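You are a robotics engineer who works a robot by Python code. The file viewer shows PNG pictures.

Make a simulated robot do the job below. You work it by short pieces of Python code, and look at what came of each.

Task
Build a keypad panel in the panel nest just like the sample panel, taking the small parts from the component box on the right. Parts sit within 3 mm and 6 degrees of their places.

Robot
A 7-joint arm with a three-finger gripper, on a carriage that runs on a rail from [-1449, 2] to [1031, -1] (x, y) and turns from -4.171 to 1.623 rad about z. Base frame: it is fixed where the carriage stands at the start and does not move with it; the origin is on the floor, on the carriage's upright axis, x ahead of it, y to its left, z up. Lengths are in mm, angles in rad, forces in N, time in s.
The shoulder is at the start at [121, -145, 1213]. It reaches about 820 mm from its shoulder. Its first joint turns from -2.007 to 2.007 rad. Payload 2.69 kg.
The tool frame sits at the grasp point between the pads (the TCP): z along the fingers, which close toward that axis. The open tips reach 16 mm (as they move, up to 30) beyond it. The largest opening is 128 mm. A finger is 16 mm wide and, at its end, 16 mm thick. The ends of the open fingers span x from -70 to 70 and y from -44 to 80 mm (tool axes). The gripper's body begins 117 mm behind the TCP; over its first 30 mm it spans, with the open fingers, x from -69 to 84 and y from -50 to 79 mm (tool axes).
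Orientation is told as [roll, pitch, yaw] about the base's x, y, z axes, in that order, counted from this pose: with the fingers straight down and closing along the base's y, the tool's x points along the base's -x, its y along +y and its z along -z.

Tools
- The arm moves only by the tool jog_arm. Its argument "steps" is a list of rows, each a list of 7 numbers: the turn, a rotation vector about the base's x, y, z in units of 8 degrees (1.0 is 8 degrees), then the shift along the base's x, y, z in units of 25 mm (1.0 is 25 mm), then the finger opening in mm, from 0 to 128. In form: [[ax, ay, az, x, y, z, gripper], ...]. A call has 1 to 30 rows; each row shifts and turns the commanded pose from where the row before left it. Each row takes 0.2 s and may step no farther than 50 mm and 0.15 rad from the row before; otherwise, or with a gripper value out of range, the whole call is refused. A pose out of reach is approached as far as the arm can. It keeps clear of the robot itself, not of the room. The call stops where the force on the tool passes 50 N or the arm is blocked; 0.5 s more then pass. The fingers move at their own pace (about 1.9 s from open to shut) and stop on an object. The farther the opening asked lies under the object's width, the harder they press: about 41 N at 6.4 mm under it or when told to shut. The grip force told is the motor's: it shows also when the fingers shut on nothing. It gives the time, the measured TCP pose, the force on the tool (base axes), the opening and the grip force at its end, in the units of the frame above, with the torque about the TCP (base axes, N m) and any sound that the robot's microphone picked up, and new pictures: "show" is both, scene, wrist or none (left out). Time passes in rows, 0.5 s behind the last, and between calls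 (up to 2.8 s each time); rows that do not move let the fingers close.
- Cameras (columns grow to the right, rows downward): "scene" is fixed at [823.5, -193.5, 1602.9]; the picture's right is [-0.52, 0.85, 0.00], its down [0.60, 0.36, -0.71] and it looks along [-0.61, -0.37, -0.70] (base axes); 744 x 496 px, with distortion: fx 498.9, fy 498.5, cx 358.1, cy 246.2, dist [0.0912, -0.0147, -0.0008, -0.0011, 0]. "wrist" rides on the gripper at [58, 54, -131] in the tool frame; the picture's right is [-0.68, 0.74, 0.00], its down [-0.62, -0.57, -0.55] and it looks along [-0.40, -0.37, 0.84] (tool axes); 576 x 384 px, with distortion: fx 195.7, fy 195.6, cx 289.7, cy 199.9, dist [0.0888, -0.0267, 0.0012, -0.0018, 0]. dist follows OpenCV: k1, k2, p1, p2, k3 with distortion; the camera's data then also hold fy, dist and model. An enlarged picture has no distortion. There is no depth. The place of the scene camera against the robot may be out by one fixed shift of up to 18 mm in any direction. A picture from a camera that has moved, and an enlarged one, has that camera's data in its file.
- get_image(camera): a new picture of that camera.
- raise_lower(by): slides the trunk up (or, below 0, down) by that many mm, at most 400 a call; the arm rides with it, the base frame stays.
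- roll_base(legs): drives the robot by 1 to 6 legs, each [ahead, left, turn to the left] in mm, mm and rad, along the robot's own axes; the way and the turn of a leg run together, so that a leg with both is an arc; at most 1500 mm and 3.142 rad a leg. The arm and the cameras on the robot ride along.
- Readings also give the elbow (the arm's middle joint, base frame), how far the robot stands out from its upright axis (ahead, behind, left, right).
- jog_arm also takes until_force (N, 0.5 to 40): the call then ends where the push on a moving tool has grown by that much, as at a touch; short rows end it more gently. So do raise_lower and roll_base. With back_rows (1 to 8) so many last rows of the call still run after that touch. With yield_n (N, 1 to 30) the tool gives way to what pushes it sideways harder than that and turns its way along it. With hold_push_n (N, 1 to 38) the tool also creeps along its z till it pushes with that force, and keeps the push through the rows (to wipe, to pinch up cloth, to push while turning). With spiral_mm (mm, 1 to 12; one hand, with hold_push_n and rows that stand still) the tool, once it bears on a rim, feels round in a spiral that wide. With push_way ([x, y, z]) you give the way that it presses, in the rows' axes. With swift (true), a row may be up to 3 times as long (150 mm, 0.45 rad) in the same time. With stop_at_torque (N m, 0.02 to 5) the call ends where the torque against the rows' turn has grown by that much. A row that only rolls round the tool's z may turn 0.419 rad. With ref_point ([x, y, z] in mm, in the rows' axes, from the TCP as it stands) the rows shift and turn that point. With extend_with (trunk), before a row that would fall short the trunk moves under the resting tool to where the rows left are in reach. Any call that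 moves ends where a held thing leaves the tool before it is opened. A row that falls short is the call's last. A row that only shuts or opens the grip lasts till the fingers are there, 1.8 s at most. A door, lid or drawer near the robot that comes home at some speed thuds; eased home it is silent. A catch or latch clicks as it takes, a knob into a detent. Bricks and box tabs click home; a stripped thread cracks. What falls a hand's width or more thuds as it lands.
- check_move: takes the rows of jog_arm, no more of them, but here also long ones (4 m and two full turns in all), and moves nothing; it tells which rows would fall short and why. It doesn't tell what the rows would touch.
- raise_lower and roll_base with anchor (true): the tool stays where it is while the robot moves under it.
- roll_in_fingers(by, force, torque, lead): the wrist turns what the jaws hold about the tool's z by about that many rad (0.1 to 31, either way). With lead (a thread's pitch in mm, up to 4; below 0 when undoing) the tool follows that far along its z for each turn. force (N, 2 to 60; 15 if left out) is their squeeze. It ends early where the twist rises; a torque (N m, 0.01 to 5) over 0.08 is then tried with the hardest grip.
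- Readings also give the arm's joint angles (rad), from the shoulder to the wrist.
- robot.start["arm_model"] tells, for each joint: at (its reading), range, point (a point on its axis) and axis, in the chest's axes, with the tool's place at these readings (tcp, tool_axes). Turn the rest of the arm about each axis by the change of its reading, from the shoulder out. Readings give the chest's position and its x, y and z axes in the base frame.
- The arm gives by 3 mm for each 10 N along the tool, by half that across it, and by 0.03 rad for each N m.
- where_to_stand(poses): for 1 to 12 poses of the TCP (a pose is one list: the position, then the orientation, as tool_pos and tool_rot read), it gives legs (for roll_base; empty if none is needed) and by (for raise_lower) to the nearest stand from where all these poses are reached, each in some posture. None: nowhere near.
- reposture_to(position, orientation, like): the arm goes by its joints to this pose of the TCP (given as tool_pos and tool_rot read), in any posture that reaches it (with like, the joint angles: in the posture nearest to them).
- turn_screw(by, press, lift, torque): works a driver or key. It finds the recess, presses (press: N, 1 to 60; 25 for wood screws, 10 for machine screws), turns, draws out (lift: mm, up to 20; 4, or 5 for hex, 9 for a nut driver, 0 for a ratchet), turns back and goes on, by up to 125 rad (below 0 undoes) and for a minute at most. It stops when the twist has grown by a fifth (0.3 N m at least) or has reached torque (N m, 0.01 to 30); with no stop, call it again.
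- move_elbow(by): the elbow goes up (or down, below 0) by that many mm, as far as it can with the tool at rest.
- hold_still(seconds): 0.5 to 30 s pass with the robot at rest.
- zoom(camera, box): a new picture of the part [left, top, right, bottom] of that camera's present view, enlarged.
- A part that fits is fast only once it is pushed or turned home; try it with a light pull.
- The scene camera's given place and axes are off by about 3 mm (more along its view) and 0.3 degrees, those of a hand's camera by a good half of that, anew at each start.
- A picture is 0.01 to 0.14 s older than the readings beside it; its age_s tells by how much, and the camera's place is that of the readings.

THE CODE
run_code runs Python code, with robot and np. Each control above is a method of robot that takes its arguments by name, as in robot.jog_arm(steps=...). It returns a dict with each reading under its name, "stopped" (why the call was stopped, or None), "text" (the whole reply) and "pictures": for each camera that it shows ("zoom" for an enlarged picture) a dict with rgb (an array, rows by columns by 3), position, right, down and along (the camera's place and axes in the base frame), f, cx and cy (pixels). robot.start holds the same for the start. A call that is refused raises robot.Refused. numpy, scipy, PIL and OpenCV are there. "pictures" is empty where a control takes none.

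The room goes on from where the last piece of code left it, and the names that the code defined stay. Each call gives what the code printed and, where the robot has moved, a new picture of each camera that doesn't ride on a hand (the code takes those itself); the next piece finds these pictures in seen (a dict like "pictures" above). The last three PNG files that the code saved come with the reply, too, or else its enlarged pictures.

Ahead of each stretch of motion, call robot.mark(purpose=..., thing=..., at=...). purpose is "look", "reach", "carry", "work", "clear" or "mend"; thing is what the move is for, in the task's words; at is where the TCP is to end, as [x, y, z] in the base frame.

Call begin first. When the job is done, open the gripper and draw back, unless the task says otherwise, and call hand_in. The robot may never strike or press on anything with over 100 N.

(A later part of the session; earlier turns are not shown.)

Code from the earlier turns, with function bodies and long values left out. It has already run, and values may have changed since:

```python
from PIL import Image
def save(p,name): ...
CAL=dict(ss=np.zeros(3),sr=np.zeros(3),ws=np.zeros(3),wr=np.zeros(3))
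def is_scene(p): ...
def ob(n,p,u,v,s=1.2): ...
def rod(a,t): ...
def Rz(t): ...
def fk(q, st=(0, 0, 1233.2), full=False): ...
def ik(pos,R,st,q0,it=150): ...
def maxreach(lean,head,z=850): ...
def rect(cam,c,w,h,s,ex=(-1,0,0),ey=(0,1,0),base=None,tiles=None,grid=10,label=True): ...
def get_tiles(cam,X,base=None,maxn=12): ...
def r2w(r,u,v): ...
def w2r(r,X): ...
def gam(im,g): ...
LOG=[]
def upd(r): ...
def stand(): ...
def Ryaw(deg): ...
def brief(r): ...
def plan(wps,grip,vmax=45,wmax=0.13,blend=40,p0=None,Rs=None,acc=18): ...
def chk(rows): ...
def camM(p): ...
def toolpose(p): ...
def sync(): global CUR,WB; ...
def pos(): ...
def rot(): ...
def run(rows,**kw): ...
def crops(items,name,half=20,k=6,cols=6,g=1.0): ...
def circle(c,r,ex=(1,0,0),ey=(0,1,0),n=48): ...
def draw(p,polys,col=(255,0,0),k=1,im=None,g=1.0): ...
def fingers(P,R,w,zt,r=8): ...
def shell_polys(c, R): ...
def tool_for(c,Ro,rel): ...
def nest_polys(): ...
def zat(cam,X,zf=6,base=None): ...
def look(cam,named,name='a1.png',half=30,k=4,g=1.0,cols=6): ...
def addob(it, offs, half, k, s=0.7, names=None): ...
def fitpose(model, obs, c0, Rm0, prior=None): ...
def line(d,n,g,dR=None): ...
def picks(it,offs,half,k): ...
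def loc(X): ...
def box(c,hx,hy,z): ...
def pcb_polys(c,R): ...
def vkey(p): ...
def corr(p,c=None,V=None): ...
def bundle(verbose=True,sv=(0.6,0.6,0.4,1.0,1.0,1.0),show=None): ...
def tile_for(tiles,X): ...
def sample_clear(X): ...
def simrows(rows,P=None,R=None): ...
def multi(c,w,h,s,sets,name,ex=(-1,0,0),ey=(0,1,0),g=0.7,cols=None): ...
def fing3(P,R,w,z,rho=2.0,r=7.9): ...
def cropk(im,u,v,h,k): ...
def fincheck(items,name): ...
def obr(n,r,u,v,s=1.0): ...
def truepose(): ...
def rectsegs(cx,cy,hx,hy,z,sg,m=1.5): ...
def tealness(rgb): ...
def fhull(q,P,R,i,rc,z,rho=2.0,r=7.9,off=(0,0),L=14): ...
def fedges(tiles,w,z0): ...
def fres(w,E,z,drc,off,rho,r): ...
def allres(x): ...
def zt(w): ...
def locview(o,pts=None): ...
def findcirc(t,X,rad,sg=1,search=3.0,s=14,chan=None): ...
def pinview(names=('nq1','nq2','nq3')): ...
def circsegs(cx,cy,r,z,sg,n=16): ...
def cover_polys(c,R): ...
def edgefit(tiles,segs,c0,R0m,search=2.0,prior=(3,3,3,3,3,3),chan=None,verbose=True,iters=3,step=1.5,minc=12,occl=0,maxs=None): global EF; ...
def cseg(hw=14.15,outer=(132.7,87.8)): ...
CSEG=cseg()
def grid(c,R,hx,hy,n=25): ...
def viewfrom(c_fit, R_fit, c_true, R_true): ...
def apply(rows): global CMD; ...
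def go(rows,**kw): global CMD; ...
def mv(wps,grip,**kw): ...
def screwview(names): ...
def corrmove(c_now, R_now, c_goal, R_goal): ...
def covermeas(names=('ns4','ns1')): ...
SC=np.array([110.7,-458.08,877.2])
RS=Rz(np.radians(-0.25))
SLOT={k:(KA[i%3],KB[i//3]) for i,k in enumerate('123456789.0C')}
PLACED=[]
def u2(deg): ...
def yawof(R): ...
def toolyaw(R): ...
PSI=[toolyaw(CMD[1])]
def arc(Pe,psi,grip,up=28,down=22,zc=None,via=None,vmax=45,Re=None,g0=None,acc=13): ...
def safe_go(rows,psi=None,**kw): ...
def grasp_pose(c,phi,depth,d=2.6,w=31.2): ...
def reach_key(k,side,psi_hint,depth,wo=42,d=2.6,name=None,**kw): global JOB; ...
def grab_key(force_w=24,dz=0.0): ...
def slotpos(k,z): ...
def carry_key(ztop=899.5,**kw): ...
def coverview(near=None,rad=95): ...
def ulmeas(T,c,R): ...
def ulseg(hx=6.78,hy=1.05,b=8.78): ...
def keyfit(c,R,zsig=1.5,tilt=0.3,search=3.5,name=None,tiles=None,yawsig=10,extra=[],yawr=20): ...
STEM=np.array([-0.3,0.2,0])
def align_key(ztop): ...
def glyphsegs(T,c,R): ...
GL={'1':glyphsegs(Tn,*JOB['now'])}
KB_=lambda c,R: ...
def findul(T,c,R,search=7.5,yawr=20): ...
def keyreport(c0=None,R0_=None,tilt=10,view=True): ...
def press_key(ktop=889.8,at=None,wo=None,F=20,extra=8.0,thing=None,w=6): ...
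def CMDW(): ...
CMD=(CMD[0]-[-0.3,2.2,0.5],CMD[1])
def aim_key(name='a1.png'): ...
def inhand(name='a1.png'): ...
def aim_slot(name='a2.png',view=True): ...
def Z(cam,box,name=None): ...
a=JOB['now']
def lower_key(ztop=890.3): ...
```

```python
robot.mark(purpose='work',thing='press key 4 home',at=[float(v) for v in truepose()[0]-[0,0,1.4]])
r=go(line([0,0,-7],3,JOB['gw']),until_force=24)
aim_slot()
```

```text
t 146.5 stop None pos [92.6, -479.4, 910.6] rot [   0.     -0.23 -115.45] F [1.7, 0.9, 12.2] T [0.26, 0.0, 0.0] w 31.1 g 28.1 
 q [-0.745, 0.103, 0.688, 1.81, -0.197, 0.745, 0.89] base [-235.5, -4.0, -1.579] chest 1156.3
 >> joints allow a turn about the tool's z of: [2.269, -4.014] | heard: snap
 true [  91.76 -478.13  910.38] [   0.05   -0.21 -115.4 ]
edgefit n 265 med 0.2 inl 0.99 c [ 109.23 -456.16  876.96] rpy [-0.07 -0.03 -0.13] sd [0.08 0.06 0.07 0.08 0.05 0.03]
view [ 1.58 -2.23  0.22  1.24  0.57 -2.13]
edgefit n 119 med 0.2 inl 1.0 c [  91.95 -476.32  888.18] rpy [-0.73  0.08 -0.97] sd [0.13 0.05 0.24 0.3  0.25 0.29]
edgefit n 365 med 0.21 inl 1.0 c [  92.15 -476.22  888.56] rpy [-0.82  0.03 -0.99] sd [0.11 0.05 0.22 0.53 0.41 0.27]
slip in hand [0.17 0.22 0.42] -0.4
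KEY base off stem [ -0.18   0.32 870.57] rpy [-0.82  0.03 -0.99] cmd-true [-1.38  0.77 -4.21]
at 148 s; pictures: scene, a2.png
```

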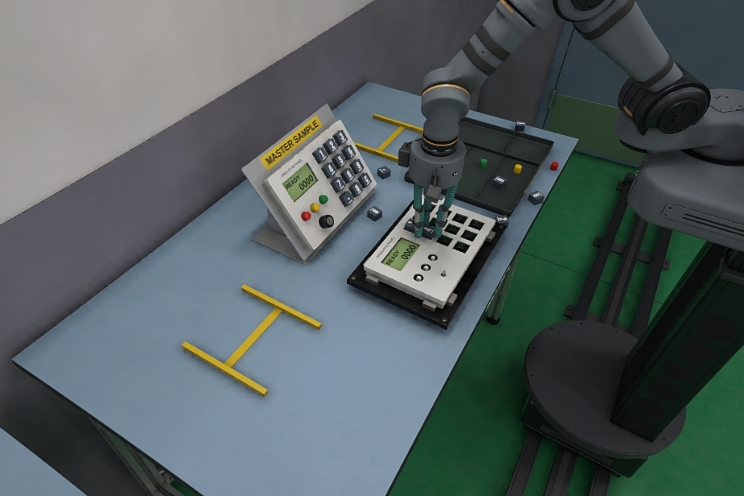

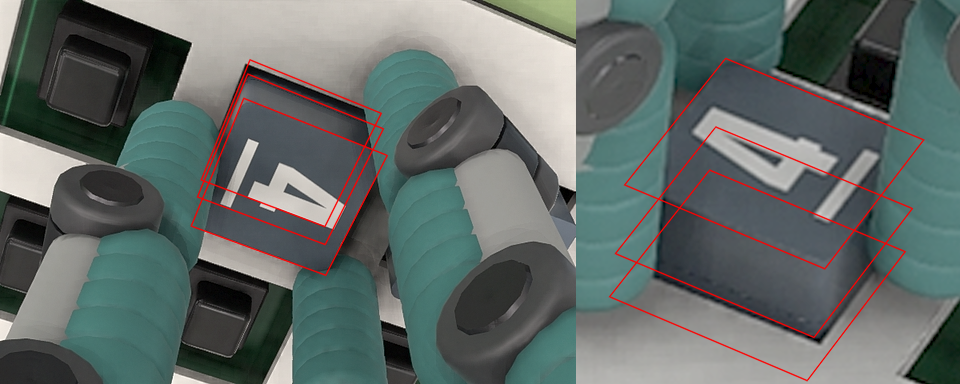

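```python
r=go(line([0,0,6.6],2,JOB['gw'])+line([0,0,0],3,JOB['gw']))
aim_slot()
```

```text
t 151.3 stop None pos [91.8, -480.1, 912.0] rot [   0.11   -0.4  -115.51] F [0.7, 0.8, -0.2] T [-0.03, -0.03, 0.01] w 31.1 g 29.0 
 q [-0.747, 0.105, 0.679, 1.819, -0.202, 0.744, 0.895] base [-235.5, -4.0, -1.579] chest 1155.3
 >> mean force: [0.8, 0.7, 0.07] | joints allow a turn about the tool's z of: [2.269, -4.014] | heard: pop
 true [  91.35 -479.57  912.22] [  -0.05   -0.45 -115.52]
edgefit n 268 med 0.23 inl 1.0 c [ 108.91 -457.25  877.41] rpy [-0.1   0.12 -0.18] sd [0.08 0.06 0.07 0.08 0.05 0.03]
view [ 1.46 -1.18 -0.07  1.71 -2.13 -1.18]
edgefit n 122 med 0.23 inl 1.0 c [  91.88 -476.74  889.75] rpy [-0.83 -0.01 -1.06] sd [0.15 0.06 0.3  0.36 0.27 0.29]
edgefit n 344 med 0.05 inl 1.0 c [  91.7  -476.78  889.34] rpy [-0.96  0.3  -1.1 ] sd [0.12 0.05 0.24 0.52 0.43 0.26]
slip in hand [-0.28 -0.1  -0.55] -0.0
KEY base off stem [ -0.71  -0.27 871.34] rpy [-0.96  0.3  -1.1 ] cmd-true [-1.22  1.16  1.05]
at 153 s; pictures: scene, a2.png
```

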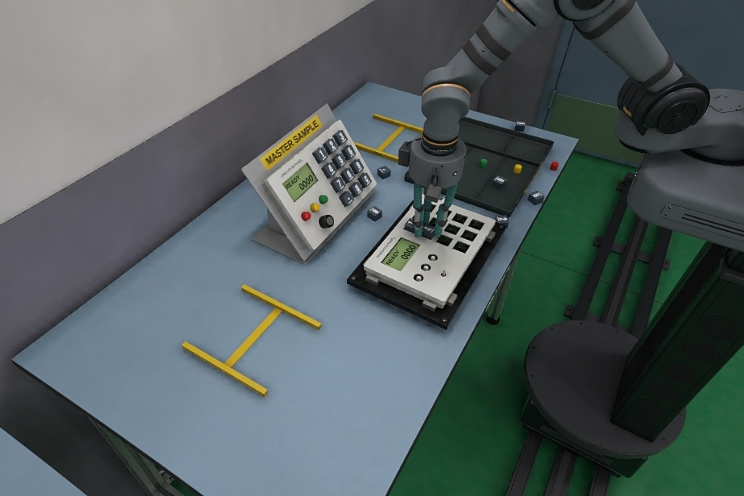

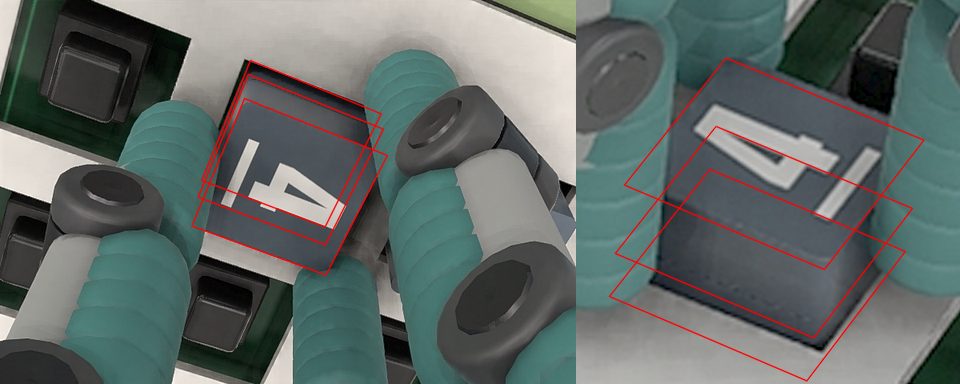

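```python
robot.mark(purpose='mend',thing='press key 4 home again',at=[float(v) for v in truepose()[0]-[0,0,1.2]])
g=JOB['gw']
r=go(line([0.5,0.2,4],2,g)+line([0,0,-4],2,g)+line([0,0,-10],4,g),until_force=28)
aim_slot()
```

```text
t 154.9 stop None pos [93.0, -479.0, 911.1] rot [   0.17   -0.52 -115.39] F [1.3, -1.4, 19.2] T [0.15, 0.1, 0.05] w 31.1 g 29.3 
 q [-0.747, 0.103, 0.688, 1.815, -0.201, 0.737, 0.899] base [-235.5, -4.0, -1.579] chest 1156.3
 >> joints allow a turn about the tool's z of: [2.269, -4.014] | heard: snap
 true [  91.93 -478.5   911.32] [   0.08   -0.56 -115.46]
edgefit n 268 med 0.18 inl 1.0 c [ 109.33 -456.73  877.83] rpy [-0.13  0.09 -0.2 ] sd [0.08 0.06 0.07 0.07 0.05 0.03]
view [ 1.11 -1.75 -0.52  2.2  -1.65 -0.93]
edgefit n 122 med 0.23 inl 1.0 c [  91.92 -476.4   888.01] rpy [-1.    0.22 -1.11] sd [0.12 0.05 0.24 0.31 0.25 0.3 ]
edgefit n 341 med 0.05 inl 1.0 c [  91.99 -476.35  888.1 ] rpy [-0.9   0.23 -1.17] sd [0.12 0.05 0.24 0.51 0.43 0.25]
slip in hand [ 0.09 -0.06  0.1 ] -0.1
KEY base off stem [ -0.41   0.17 870.1 ] rpy [-0.9   0.23 -1.17] cmd-true [-0.91  0.82 -7.62]
at 157 s; pictures: scene, a2.png
```

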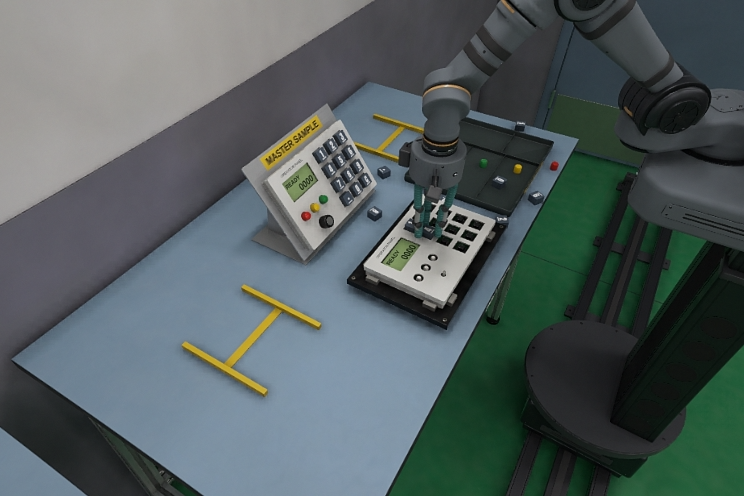

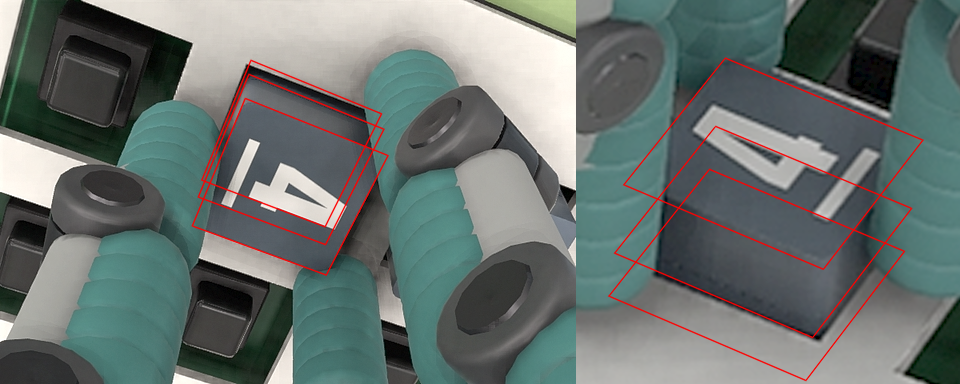

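```python
robot.mark(purpose='work',thing='check key 4 with a light pull',at=[float(v) for v in truepose()[0]])
r=go(line([0,0,7],2,g)+line([0,0,2.3],3,g)+line([0,0,0],4,g))
```

```text
t 158.7 stop None pos [91.8, -479.1, 911.8] rot [   0.11   -0.52 -115.39] F [0.1, -1.5, 0.9] T [-0.1, -0.04, 0.08] w 31.1 g 29.3 
 q [-0.749, 0.103, 0.675, 1.826, -0.202, 0.737, 0.901] base [-235.5, -4.0, -1.579] chest 1155.9
 >> mean force: [1.15, -2.05, 0.15] | joints allow a turn about the tool's z of: [2.269, -4.014] | heard: pop
 true [  92.39 -478.48  911.97] [   0.15   -0.58 -115.4 ]
at 159 s; pictures: scene
```

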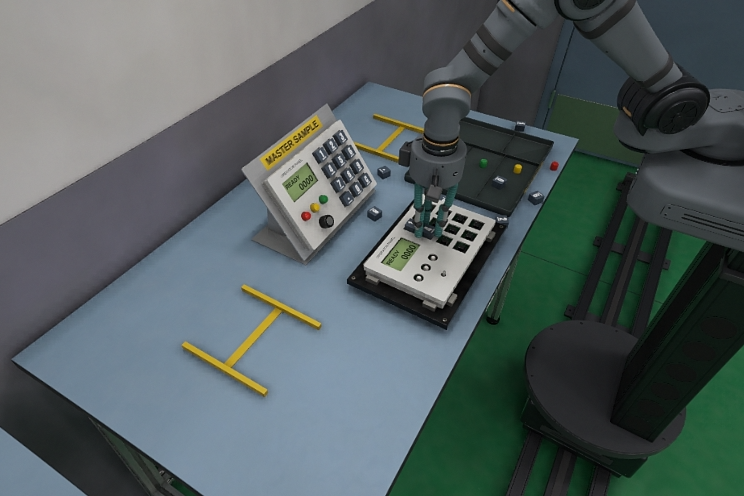

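```python
aim_slot()
zz=zat('scene',slotpos('1',888)); save(zz,'a1.png')
edgefit([zz],GL['1'],slotpos('1',888.6)+STEM,RS,search=1.2,prior=(0.2,0.5,3,0.5,0.5,3))
for L in LOG[-8:]: print([l for l in L['text'].split('\n') if 'heard' in l or 'force' in l])
```

```text
edgefit n 268 med 0.23 inl 1.0 c [ 110.04 -456.96  877.45] rpy [-0.13  0.01 -0.07] sd [0.08 0.06 0.07 0.08 0.05 0.03]
view [ 0.65 -1.66 -0.21  2.22 -0.23 -3.15]
edgefit n 124 med 0.23 inl 0.99 c [  91.71 -476.11  889.19] rpy [-0.88  0.2  -1.38] sd [0.12 0.05 0.24 0.29 0.26 0.29]
edgefit n 340 med 0.08 inl 1.0 c [  91.61 -476.12  888.95] rpy [-1.14  0.48 -1.37] sd [0.12 0.05 0.25 0.53 0.44 0.26]
slip in hand [-0.12 -0.03 -0.22] -0.1
KEY base off stem [ -0.87   0.33 870.95] rpy [-1.14  0.48 -1.37] cmd-true [-0.65  0.55  0.61]
edgefit n 80 med 0.29 inl 0.97 c [  92.13 -513.73  889.65] rpy [0.1  0.07 0.56] sd [0.2  0.16 0.25 0.5  0.51 1.22]
['force: [-0.6, -0.5, -1.2]', 'grasp_force: 15.5']
['force: [-0.3, 0.0, -0.4]', 'grasp_force: 28.8']
['force: [-0.5, 0.5, 0.2]', 'grasp_force: 29.0', "stopped in row 5: the force on the tool changed by as much as was asked; the commanded pose now lies on the row's line, as far along as the tool got"]
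['force: [-0.5, -0.2, -0.6]', 'grasp_force: 28.6']
['force: [1.7, 0.9, 12.2]', 'grasp_force: 28.1', 'heard: snap']
['force: [0.7, 0.8, -0.2]', 'mean force: [0.8, 0.7, 0.07]', 'grasp_force: 29.0', 'heard: pop']
['force: [1.3, -1.4, 19.2]', 'grasp_force: 29.3', 'heard: snap']
['force: [0.1, -1.5, 0.9]', 'mean force: [1.15, -2.05, 0.15]', 'grasp_force: 29.3', 'heard: pop']
at 164 s; pictures: a2.png, a1.png
```

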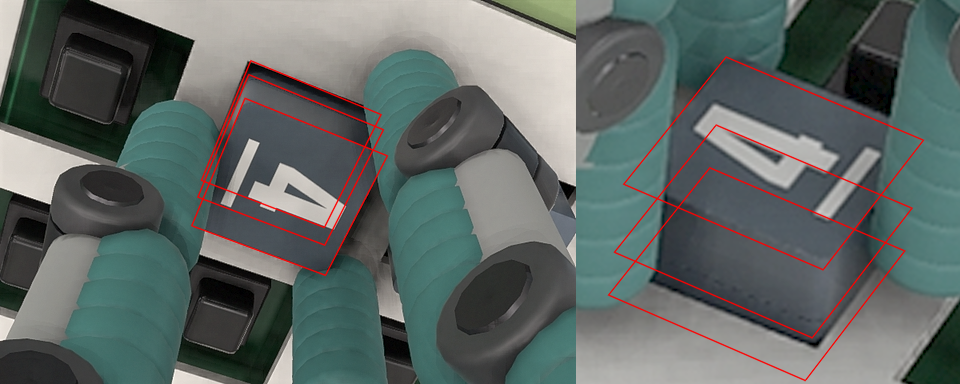

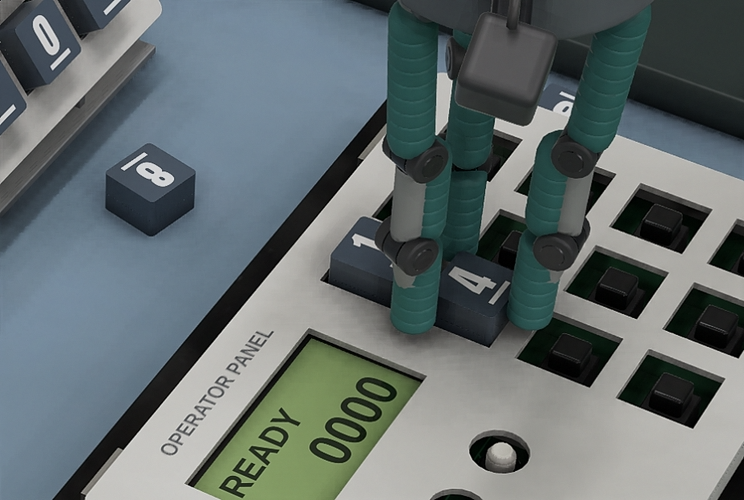

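```python
import inspect
robot.mark(purpose='clear',thing='key 4',at=[92.4,-479.5,912.0])
r=go([[0]*6+[38]]); LASTW=[38]
r=press_key(ktop=889.4)
print(r['text'][:900])
```

```text
t 164.7 stop None pos [91.6, -478.7, 911.6] rot [   0.11   -0.52 -115.39] F [-0.7, -0.7, 0.1] T [-0.02, 0.0, -0.01] w 38.3 g 0.1 
 q [-0.749, 0.103, 0.677, 1.826, -0.201, 0.735, 0.901] base [-235.5, -4.0, -1.579] chest 1155.8
 >> mean force: [0.48, -0.83, -0.01] | joints allow a turn about the tool's z of: [2.269, -4.014]
 true [  92.16 -478.08  911.67] [   0.12   -0.55 -115.41]
t 167.8 stop None pos [93.3, -477.9, 915.5] rot [   0.29   -0.52 -115.51] F [-1.9, 0.5, 18.7] T [0.11, 0.14, 0.05] w 6.4 g 0.1 
 q [-0.749, 0.101, 0.674, 1.82, -0.204, 0.744, 0.904] base [-235.5, -4.0, -1.579] chest 1156.7
 >> joints allow a turn about the tool's z of: [2.269, -4.014] | heard: snap
 true [  91.96 -478.38  914.27] [   0.29   -0.71 -115.4 ]
clock: 167.8
tool_pos: [93.3, -477.9, 915.5]
tool_rot: [0.005, -0.009, -2.016]
force: [-1.9, 0.5, 18.7]
ft_torque: [0.11, 0.14, 0.05]
width: 6.4
grasp_force: 0.1
joint angles: [-0.749, 0.101, 0.674, 1.82, -0.204, 0.744, 0.904]
elbow: [-7.9, -340.4, 1360.8]
joints allow a turn about the tool's z of: [2.269, -4.014]
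trunk travel left (down, up): [-773.0, 217.0]
robot x, y, heading: [-235.5, -4.0, -1.579]
stands out: [547.0, 218.0, 1478.0, 1423.0]
chest position: [-236.9, 2.2, 1156.7]
chest axes: [[-0.0061, -1.0, 0.0015], [1.0, -0.0061, 0.0013], [-0.0013, 0.0015, 1.0]]
heard: snap
at 168 s; pictures: scene
```

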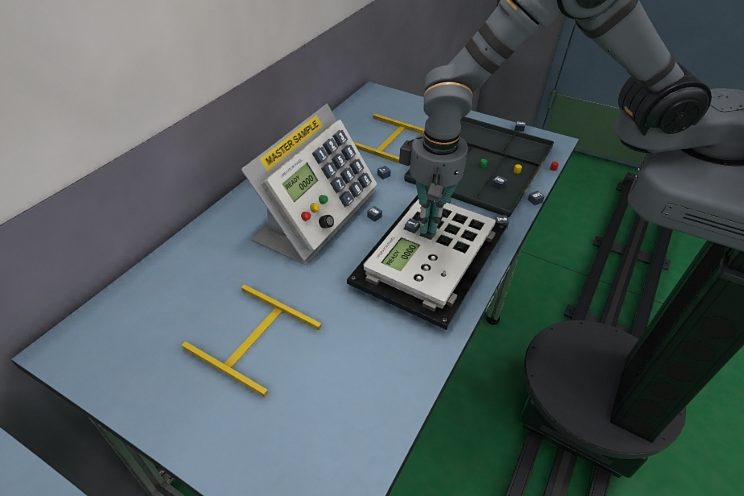

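```python
PLACED.append('4')
reach_key('7',90,-51,7.5,up=34)
```

```text
t 170.8 stop None pos [-270.6, -570.6, 883.9] rot [  0.06   0.11 -50.94] F [-0.6, 1.2, -0.3] T [0.0, 0.02, 0.0] w 42.6 g 0.0 
 q [0.031, 0.038, 0.707, 1.936, -0.148, 0.581, -0.904] base [-235.5, -4.0, -1.579] chest 1156.3
 >> joints allow a turn about the tool's z of: [4.189, -2.269]
 true [-270.45 -570.27  883.66] [  0.15   0.01 -51.05]
edgefit n 153 med 0.06 inl 0.97 c [-274.42 -570.56  843.38] rpy [ 0.08  0.04 68.78] sd [0.03 0.16 0.35 0.26 0.3  0.23]
key [-1.17  0.34  0.88] yaw -0.1 delta [ -1.54  -1.23 -18.62] glyph pts 157
at 171 s; pictures: scene, a1.png
```

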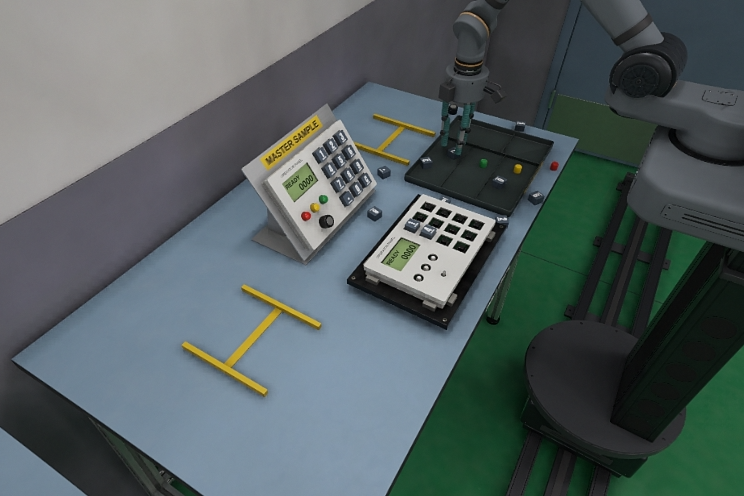

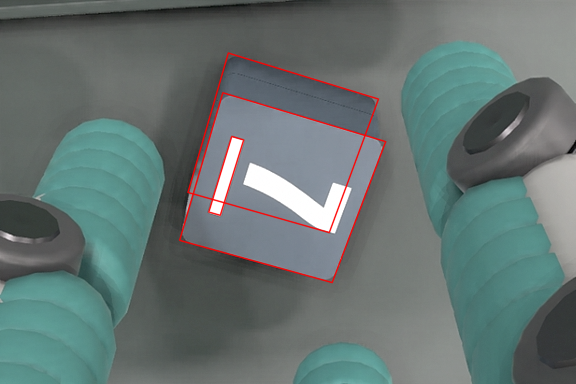

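```python
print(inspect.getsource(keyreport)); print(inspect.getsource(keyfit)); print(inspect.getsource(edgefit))
zz=zat('scene',slotpos('4',888)*0.5+slotpos('1',888)*0.5)
for k in '14':
    c,R=slotpos(k,888.5)+STEM,RS
    S=GL.get(k,[])+rectsegs(0,0,12.87,12.87,0,0,m=2.5)
    c2,R2=edgefit([zz],S,c,R,search=1.2,prior=(0.1,0.1,3,0.3,0.3,1),iters=3,minc=5,step=0.8)
Image.fromarray(draw(zz,KB_(slotpos('1',888.3)+STEM,RS)+KB_(slotpos('4',888.3)+STEM,RS),k=2,g=0.8)).save('a1.png')
```

```text
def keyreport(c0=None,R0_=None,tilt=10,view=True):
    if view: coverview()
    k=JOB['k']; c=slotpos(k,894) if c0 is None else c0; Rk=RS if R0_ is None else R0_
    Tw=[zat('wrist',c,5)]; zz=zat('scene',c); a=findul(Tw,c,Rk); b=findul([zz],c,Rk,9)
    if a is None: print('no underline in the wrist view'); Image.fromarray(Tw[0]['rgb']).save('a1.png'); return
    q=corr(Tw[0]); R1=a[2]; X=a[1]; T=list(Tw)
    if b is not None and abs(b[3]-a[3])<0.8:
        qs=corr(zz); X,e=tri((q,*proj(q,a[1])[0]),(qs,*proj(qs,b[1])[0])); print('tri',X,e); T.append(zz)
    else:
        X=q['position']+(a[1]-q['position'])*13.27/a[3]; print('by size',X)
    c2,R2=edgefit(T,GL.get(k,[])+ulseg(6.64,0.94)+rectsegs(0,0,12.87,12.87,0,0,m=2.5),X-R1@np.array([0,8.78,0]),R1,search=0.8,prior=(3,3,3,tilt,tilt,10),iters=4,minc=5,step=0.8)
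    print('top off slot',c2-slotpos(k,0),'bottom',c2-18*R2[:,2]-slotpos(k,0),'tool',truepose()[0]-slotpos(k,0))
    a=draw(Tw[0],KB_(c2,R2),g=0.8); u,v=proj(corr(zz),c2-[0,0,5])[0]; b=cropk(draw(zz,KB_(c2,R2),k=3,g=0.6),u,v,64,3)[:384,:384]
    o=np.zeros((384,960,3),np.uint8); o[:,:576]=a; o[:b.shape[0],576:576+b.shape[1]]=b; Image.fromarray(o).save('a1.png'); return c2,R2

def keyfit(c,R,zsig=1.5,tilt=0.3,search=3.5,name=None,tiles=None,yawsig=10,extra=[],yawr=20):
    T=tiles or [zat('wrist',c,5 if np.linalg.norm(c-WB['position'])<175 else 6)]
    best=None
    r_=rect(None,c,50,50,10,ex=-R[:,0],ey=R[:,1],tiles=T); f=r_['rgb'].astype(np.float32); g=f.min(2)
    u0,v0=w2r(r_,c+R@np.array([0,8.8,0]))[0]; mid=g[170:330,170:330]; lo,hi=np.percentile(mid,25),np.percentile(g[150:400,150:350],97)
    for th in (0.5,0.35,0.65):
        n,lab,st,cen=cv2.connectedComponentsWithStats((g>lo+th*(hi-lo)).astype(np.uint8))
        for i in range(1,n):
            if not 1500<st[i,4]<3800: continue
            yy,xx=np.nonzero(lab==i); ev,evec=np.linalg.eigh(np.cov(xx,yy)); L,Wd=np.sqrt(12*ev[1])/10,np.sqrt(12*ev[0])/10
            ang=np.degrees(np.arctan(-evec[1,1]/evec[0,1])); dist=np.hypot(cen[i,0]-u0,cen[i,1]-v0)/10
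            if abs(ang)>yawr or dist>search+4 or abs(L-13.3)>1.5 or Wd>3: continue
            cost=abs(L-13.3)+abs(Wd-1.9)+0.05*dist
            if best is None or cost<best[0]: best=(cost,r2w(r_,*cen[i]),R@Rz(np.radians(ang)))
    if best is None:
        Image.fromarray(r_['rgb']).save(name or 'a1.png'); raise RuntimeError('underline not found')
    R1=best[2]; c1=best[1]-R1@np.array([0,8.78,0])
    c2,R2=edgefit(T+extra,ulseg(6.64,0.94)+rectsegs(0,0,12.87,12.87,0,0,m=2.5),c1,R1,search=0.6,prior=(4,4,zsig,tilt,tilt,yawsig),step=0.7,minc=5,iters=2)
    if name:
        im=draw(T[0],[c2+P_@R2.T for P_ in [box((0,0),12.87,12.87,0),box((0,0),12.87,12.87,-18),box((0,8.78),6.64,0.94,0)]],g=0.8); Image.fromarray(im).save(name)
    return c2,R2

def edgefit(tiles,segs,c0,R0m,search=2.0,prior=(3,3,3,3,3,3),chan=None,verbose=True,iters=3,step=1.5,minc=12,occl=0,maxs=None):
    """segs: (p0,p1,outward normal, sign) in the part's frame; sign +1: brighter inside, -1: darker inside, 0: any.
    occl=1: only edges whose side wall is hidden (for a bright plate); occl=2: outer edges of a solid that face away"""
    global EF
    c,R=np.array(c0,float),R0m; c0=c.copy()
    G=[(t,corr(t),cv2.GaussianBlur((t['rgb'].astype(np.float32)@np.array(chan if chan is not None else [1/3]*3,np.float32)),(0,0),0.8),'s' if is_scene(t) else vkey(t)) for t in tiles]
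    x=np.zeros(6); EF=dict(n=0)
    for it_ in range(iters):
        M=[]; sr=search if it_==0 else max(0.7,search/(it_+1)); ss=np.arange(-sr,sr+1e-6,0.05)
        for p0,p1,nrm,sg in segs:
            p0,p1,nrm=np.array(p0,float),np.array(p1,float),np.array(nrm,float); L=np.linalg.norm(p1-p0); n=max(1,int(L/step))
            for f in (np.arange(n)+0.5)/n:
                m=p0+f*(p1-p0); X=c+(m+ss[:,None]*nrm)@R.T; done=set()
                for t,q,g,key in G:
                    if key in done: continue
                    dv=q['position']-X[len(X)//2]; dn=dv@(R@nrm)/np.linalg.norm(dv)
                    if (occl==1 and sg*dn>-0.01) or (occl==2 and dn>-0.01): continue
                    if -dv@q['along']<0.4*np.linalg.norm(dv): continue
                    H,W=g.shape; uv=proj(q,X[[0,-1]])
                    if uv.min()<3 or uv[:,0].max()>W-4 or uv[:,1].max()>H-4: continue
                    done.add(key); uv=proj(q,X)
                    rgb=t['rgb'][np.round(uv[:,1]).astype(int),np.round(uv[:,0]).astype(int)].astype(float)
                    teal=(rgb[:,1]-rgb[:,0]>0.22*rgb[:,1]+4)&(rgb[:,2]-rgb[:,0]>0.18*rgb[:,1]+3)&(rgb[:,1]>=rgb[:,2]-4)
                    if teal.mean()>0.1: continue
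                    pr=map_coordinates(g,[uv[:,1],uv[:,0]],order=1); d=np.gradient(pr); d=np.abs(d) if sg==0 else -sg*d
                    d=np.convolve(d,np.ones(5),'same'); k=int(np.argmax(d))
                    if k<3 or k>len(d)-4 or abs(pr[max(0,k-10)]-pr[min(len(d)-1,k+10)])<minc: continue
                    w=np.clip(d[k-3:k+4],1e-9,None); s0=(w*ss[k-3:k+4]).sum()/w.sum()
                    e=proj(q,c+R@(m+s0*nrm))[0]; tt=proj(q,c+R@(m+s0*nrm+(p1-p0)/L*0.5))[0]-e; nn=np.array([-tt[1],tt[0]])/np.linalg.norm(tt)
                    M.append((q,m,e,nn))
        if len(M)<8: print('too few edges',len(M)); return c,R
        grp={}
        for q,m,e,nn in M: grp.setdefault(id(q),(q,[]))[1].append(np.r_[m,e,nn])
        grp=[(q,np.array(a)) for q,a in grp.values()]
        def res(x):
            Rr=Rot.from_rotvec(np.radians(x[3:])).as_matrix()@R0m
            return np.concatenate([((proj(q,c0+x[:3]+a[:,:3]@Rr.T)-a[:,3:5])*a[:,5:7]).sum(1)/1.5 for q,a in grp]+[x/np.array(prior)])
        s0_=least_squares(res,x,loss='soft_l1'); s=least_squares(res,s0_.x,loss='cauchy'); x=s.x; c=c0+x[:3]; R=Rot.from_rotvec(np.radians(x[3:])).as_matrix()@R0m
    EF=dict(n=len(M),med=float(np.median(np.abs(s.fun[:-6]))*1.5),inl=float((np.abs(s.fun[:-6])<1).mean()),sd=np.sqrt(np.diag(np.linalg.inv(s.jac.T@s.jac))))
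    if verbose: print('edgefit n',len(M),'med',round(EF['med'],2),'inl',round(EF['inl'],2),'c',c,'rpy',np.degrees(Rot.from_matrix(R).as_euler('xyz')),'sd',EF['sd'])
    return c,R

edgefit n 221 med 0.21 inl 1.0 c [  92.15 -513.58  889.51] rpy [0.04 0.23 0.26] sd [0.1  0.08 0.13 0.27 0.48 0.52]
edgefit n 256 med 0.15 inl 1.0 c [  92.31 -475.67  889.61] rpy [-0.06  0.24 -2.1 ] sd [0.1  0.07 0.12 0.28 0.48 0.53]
at 171 s; pictures: a1.png
```

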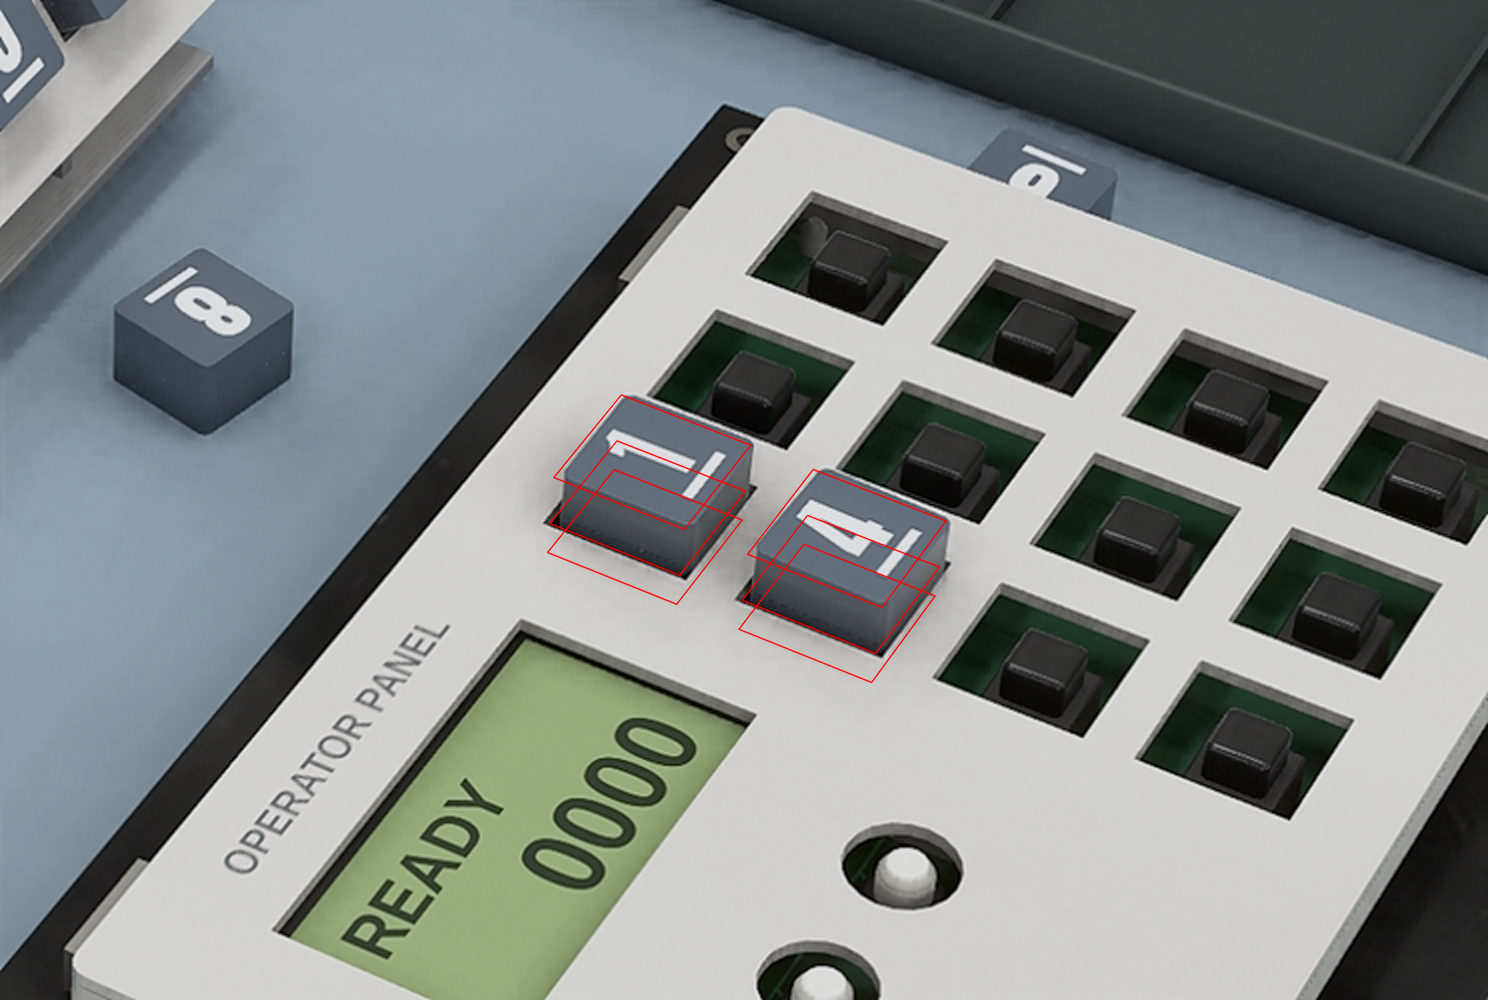

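```python
S=[]
for k in '235678':
    a,b=SLOT[k]; S+=rectsegs(a,b,14.15,14.15,0,-1,m=2.5)
c2,R2=edgefit([zz],S,SC,RS,search=1.5,prior=(3,3,0.01,0.05,0.05,1),iters=3,minc=5,step=0.8,occl=0); print(c2-SC)
W_=[SC+box(SLOT[k],14.15,14.15,0)@RS.T for k in '123456789']
Image.fromarray(draw(zz,W_,k=2,g=0.8)).save('a1.png')
```

```text
edgefit n 695 med 0.13 inl 1.0 c [ 109.54 -457.9   877.2 ] rpy [ 0.03 -0.03 -0.22] sd [0.08 0.07 0.01 0.06 0.06 0.05]
[-1.16  0.18 -0.  ]
at 171 s; pictures: a1.png
```

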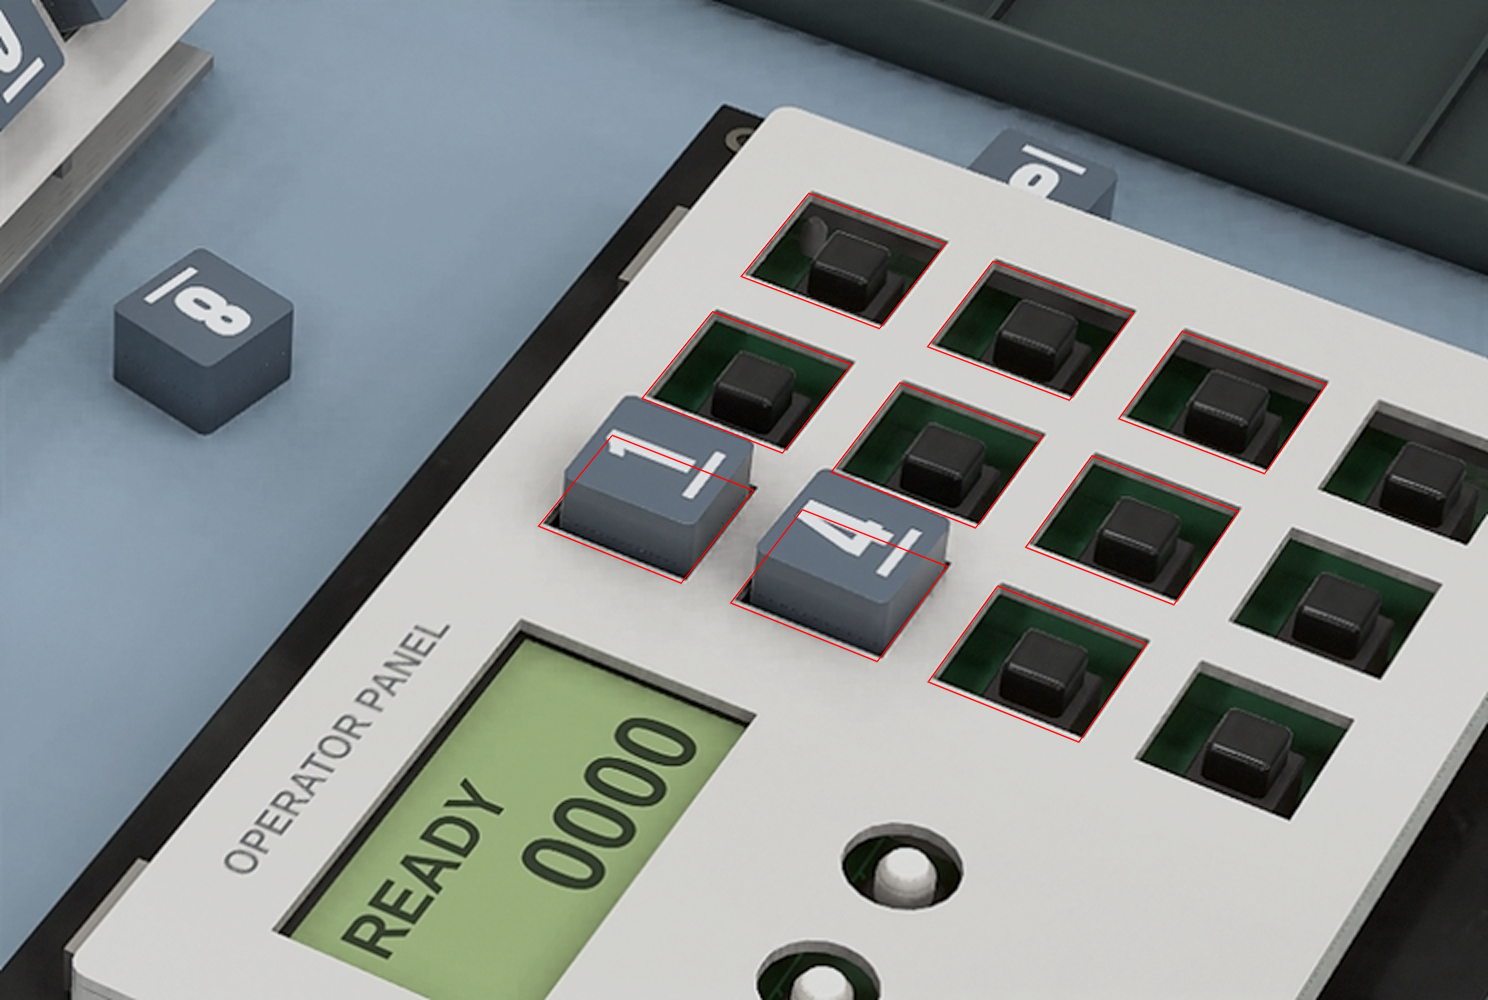

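```python
JOB['gw']=24.5
grab_key(24.5)
```

```text
t 172.0 stop None pos [-271.8, -571.7, 863.6] rot [  0.06   0.11 -50.94] F [-0.4, 0.2, -0.3] T [-0.01, -0.05, 0.0] w 42.6 g 0.1 
 q [0.033, 0.042, 0.768, 1.923, -0.134, 0.525, -0.894] base [-235.4, -4.0, -1.579] chest 1156.2
 >> joints allow a turn about the tool's z of: [4.189, -2.269]
 true [-272.13 -571.29  863.89] [  0.01   0.12 -50.94]
t 173.3 stop None pos [-271.9, -571.8, 863.6] rot [  0.06   0.11 -50.94] F [0.0, 0.6, 0.0] T [0.02, 0.01, 0.0] w 29.1 g 22.1 
 q [0.033, 0.042, 0.768, 1.923, -0.134, 0.525, -0.894] base [-235.5, -4.0, -1.579] chest 1156.2
 >> mean force: [-0.07, 0.05, -0.06] | joints allow a turn about the tool's z of: [4.189, -2.269]
 true [-272.13 -571.31  863.9 ] [  0.     0.11 -50.94]
edgefit n 104 med 0.2 inl 1.0 c [-273.98 -569.42  843.18] rpy [ 0.06  0.11 71.82] sd [0.05 0.23 0.47 0.32 0.31 0.38]
edgefit n 207 med 0.04 inl 1.0 c [-274.02 -569.48  843.06] rpy [-0.03  0.28 71.74] sd [0.03 0.24 0.47 0.58 0.61 0.32]
in hand: offset [  2.43  -1.03 -20.84] depth 8.2 turn 3.0 w 29.1 F 22.1
at 173 s; pictures: scene, a1.png
```

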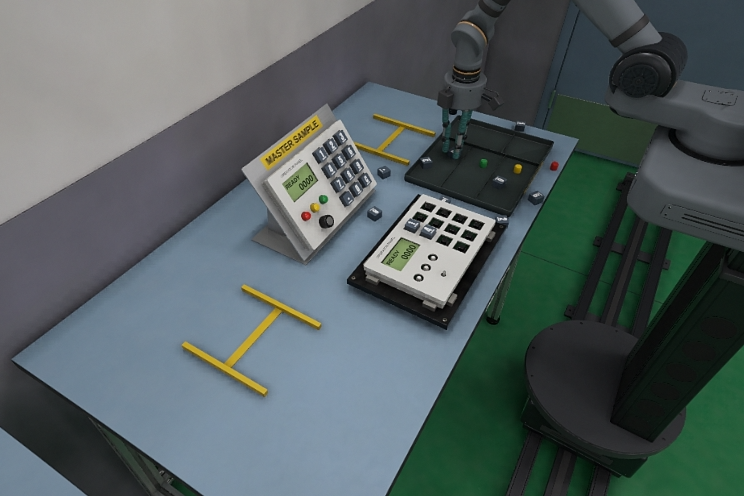

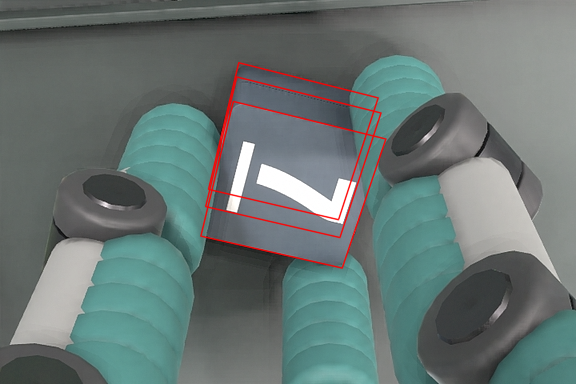

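```python
carry_key(ztop=900.5)
```

```text
t 176.5 stop None pos [92.9, -439.9, 919.0] rot [   0.23    0.   -123.01] F [-0.8, -0.2, -0.5] T [-0.02, 0.01, 0.01] w 28.8 g 22.1 
 q [-0.785, 0.099, 0.59, 1.967, -0.168, 0.677, 1.077] base [-235.5, -4.0, -1.579] chest 1156.3
 >> joints allow a turn about the tool's z of: [2.094, -4.189]
 true [  92.32 -440.83  918.79] [   0.14    0.09 -122.89]
edgefit n 237 med 0.18 inl 1.0 c [ 109.86 -457.45  875.68] rpy [-0.13  0.08 -0.14] sd [0.09 0.06 0.08 0.08 0.05 0.04]
view [ 0.67 -1.14  1.69  2.32 -1.37 -1.89]
edgefit n 98 med 0.06 inl 0.99 c [  94.22 -439.26  899.35] rpy [ 0.02 -0.43 -0.01] sd [0.18 0.05 0.36 0.29 0.5  0.39]
edgefit n 283 med 0.25 inl 1.0 c [  93.79 -439.32  898.39] rpy [-0.92 -0.03  0.33] sd [0.13 0.04 0.25 0.63 0.48 0.29]
slip in hand [-0.57 -0.18 -1.1 ] 0.7
KEY base off stem [  1.32  -0.81 880.39] rpy [-0.92 -0.03  0.33] cmd-true [-1.61  0.14  1.01]
at 177 s; pictures: scene, a2.png
```

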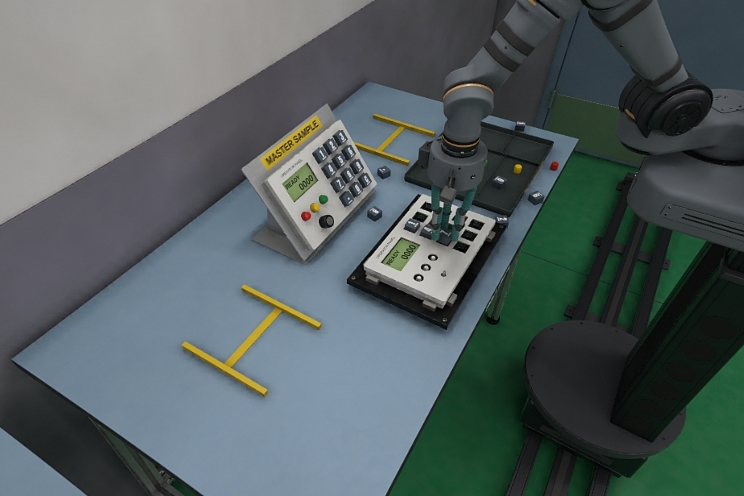

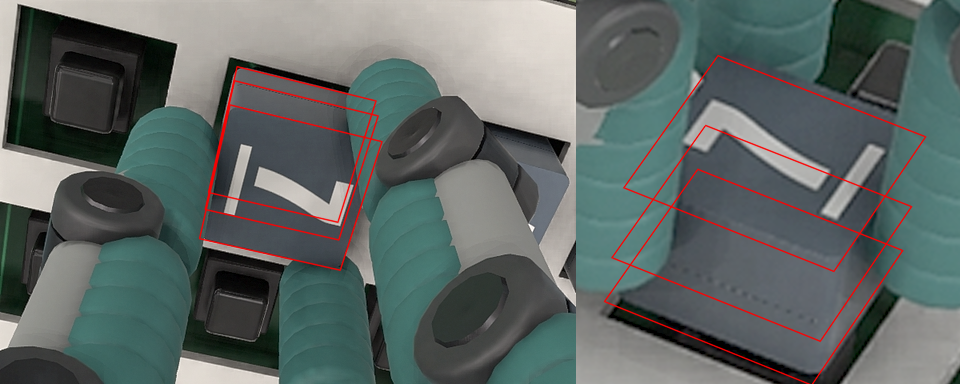

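```python
S=[s_ for s_ in CSEG if not any(abs((s_[0][0]+s_[1][0])/2-SLOT[k][0])<16 and abs((s_[0][1]+s_[1][1])/2-SLOT[k][1])<16 for k in '14')]
S+=sum([circsegs(a,20,10,0,-1) for a in (39.8,71.6,103.4)],[])
c2,R2=edgefit([zz],S,SC,RS,search=2,prior=(3,3,0.01,0.05,0.05,1),iters=3,minc=15,step=1,occl=1); print(c2-SC)
print(len(CSEG),CSEG[:6])
print(CAL)
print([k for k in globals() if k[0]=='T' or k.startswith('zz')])
```

```text
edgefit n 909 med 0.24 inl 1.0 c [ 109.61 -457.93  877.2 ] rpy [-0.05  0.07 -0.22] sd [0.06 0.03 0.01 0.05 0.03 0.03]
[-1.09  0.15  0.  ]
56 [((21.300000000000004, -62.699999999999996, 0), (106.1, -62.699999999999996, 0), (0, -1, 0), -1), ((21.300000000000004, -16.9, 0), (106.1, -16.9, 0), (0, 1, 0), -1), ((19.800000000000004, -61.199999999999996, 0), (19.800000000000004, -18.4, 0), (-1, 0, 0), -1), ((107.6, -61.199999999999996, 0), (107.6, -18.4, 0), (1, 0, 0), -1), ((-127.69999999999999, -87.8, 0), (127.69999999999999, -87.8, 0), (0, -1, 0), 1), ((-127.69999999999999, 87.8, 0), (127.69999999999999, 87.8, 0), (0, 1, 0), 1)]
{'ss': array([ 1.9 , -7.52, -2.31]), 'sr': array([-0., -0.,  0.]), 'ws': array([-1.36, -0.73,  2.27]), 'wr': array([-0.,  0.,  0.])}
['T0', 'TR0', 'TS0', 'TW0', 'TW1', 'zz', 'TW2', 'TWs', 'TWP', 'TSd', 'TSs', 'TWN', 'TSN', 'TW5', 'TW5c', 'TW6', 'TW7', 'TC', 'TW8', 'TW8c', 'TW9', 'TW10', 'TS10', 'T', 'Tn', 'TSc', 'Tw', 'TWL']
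at 177 s; pictures: none, as the robot has not moved
```

```python
S0_=CSEG+sum([circsegs(a,20,10,0,-1) for a in (39.8,71.6,103.4)],[])
for n in ['TSc','TS10']:
    T_=globals()[n]; T_=T_ if isinstance(T_,list) else [T_]
    try:
        c2,R2=edgefit(T_,S0_,SC,RS,search=2,prior=(3,3,0.01,0.05,0.05,1),iters=3,minc=15,step=1,occl=1); print(n,len(T_),c2-SC)
    except Exception as e: print(n,e)
```

```text
edgefit n 701 med 0.18 inl 1.0 c [ 110.75 -458.03  877.2 ] rpy [ 0.    0.12 -0.27] sd [0.07 0.04 0.01 0.04 0.04 0.04]
TSc 1 [ 0.05  0.05 -0.  ]
edgefit n 97 med 0.18 inl 0.99 c [ 108.92 -459.2   877.2 ] rpy [-0.   -0.57 -0.39] sd [0.25 0.2  0.01 0.05 0.15 0.13]
TS10 4 [-1.78 -1.12  0.  ]
at 177 s; pictures: none, as the robot has not moved
```

```python
SC=np.array([109.6,-457.93,877.2])
for k in '14':
    c,R=slotpos(k,888.5)+STEM,RS
    S=GL.get(k,[])+rectsegs(0,0,12.87,12.87,0,0,m=2.5)
    c2,R2=edgefit([zz],S,c,R,search=1.2,prior=(0.1,0.1,3,0.3,0.3,1),iters=3,minc=5,step=0.8); print(k,c2-c)
aim_slot()
```

```text
edgefit n 239 med 0.21 inl 1.0 c [  91.05 -514.    888.59] rpy [ 0.04  2.18 -0.04] sd [0.1  0.07 0.12 0.28 0.5  0.49]
1 [-0.01  0.65  0.09]
edgefit n 274 med 0.2 inl 1.0 c [  91.21 -476.04  888.65] rpy [-0.02  1.9  -2.09] sd [0.1  0.07 0.12 0.27 0.48 0.51]
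4 [-0.    0.61  0.15]
edgefit n 238 med 0.14 inl 1.0 c [ 110.69 -458.08  877.16] rpy [-0.    0.01 -0.26] sd [0.09 0.05 0.08 0.08 0.05 0.04]
view [-0.46 -0.98  1.73  2.38 -1.53 -1.69]
edgefit n 102 med 0.22 inl 0.99 c [  92.7  -439.18  898.52] rpy [-0.87 -0.    0.35] sd [0.14 0.05 0.28 0.3  0.26 0.38]
edgefit n 383 med 0.25 inl 0.99 c [  92.99 -439.09  899.04] rpy [-0.79 -0.53  0.32] sd [0.08 0.03 0.13 0.54 0.36 0.29]
slip in hand [0.3  0.08 0.61] -0.0
KEY base off stem [  1.78  -0.69 881.04] rpy [-0.79 -0.53  0.32] cmd-true [-0.5  -0.01  0.98]
at 177 s; pictures: a2.png
```

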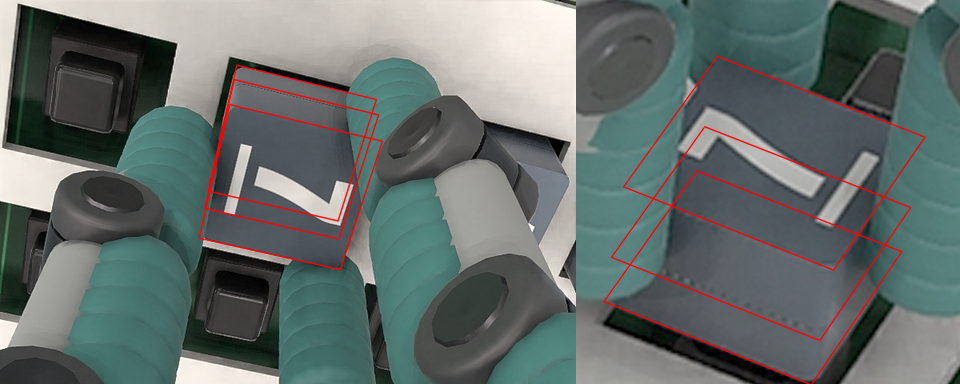

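```python
r=lower_key(ztop=890.3)
aim_slot()
```

```text
t 178.2 stop stopped in row 5: the force on the tool changed by as much as was asked; the commanded pose now lies on the row's line, as far along as the tool got pos [90.1, -441.7, 915.2] rot [   0.23    0.   -122.9 ] F [0.0, 0.4, -0.2] T [0.01, 0.03, 0.03] w 28.8 g 22.1 
 q [-0.784, 0.103, 0.599, 1.977, -0.162, 0.653, 1.077] base [-235.5, -4.0, -1.579] chest 1156.2
 >> joints allow a turn about the tool's z of: [2.094, -4.189] | stopped in row 5: the force on the tool changed by as much as was asked; the commanded pose now lies on the row's line, as far along as the tool got
 true [  90.41 -441.89  915.49] [   0.19    0.04 -122.74]
edgefit n 234 med 0.12 inl 1.0 c [ 109.93 -457.76  877.14] rpy [-0.16  0.01  0.  ] sd [0.09 0.06 0.08 0.08 0.05 0.03]
view [-0.19 -0.89  0.17  2.83 -0.12 -4.38]
edgefit n 97 med 0.2 inl 1.0 c [  91.1  -439.87  894.34] rpy [-0.76 -0.36  0.34] sd [0.14 0.05 0.28 0.31 0.29 0.4 ]
edgefit n 385 med 0.28 inl 0.99 c [  91.13 -439.82  894.34] rpy [-1.08 -0.35  0.47] sd [0.08 0.03 0.14 0.56 0.36 0.29]
slip in hand [ 0.04 -0.01  0.08] 0.2
KEY base off stem [ -0.14  -1.5  876.35] rpy [-1.08 -0.35  0.47] cmd-true [-0.19  0.23 -0.1 ]
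at 178 s; pictures: scene, a2.png
```

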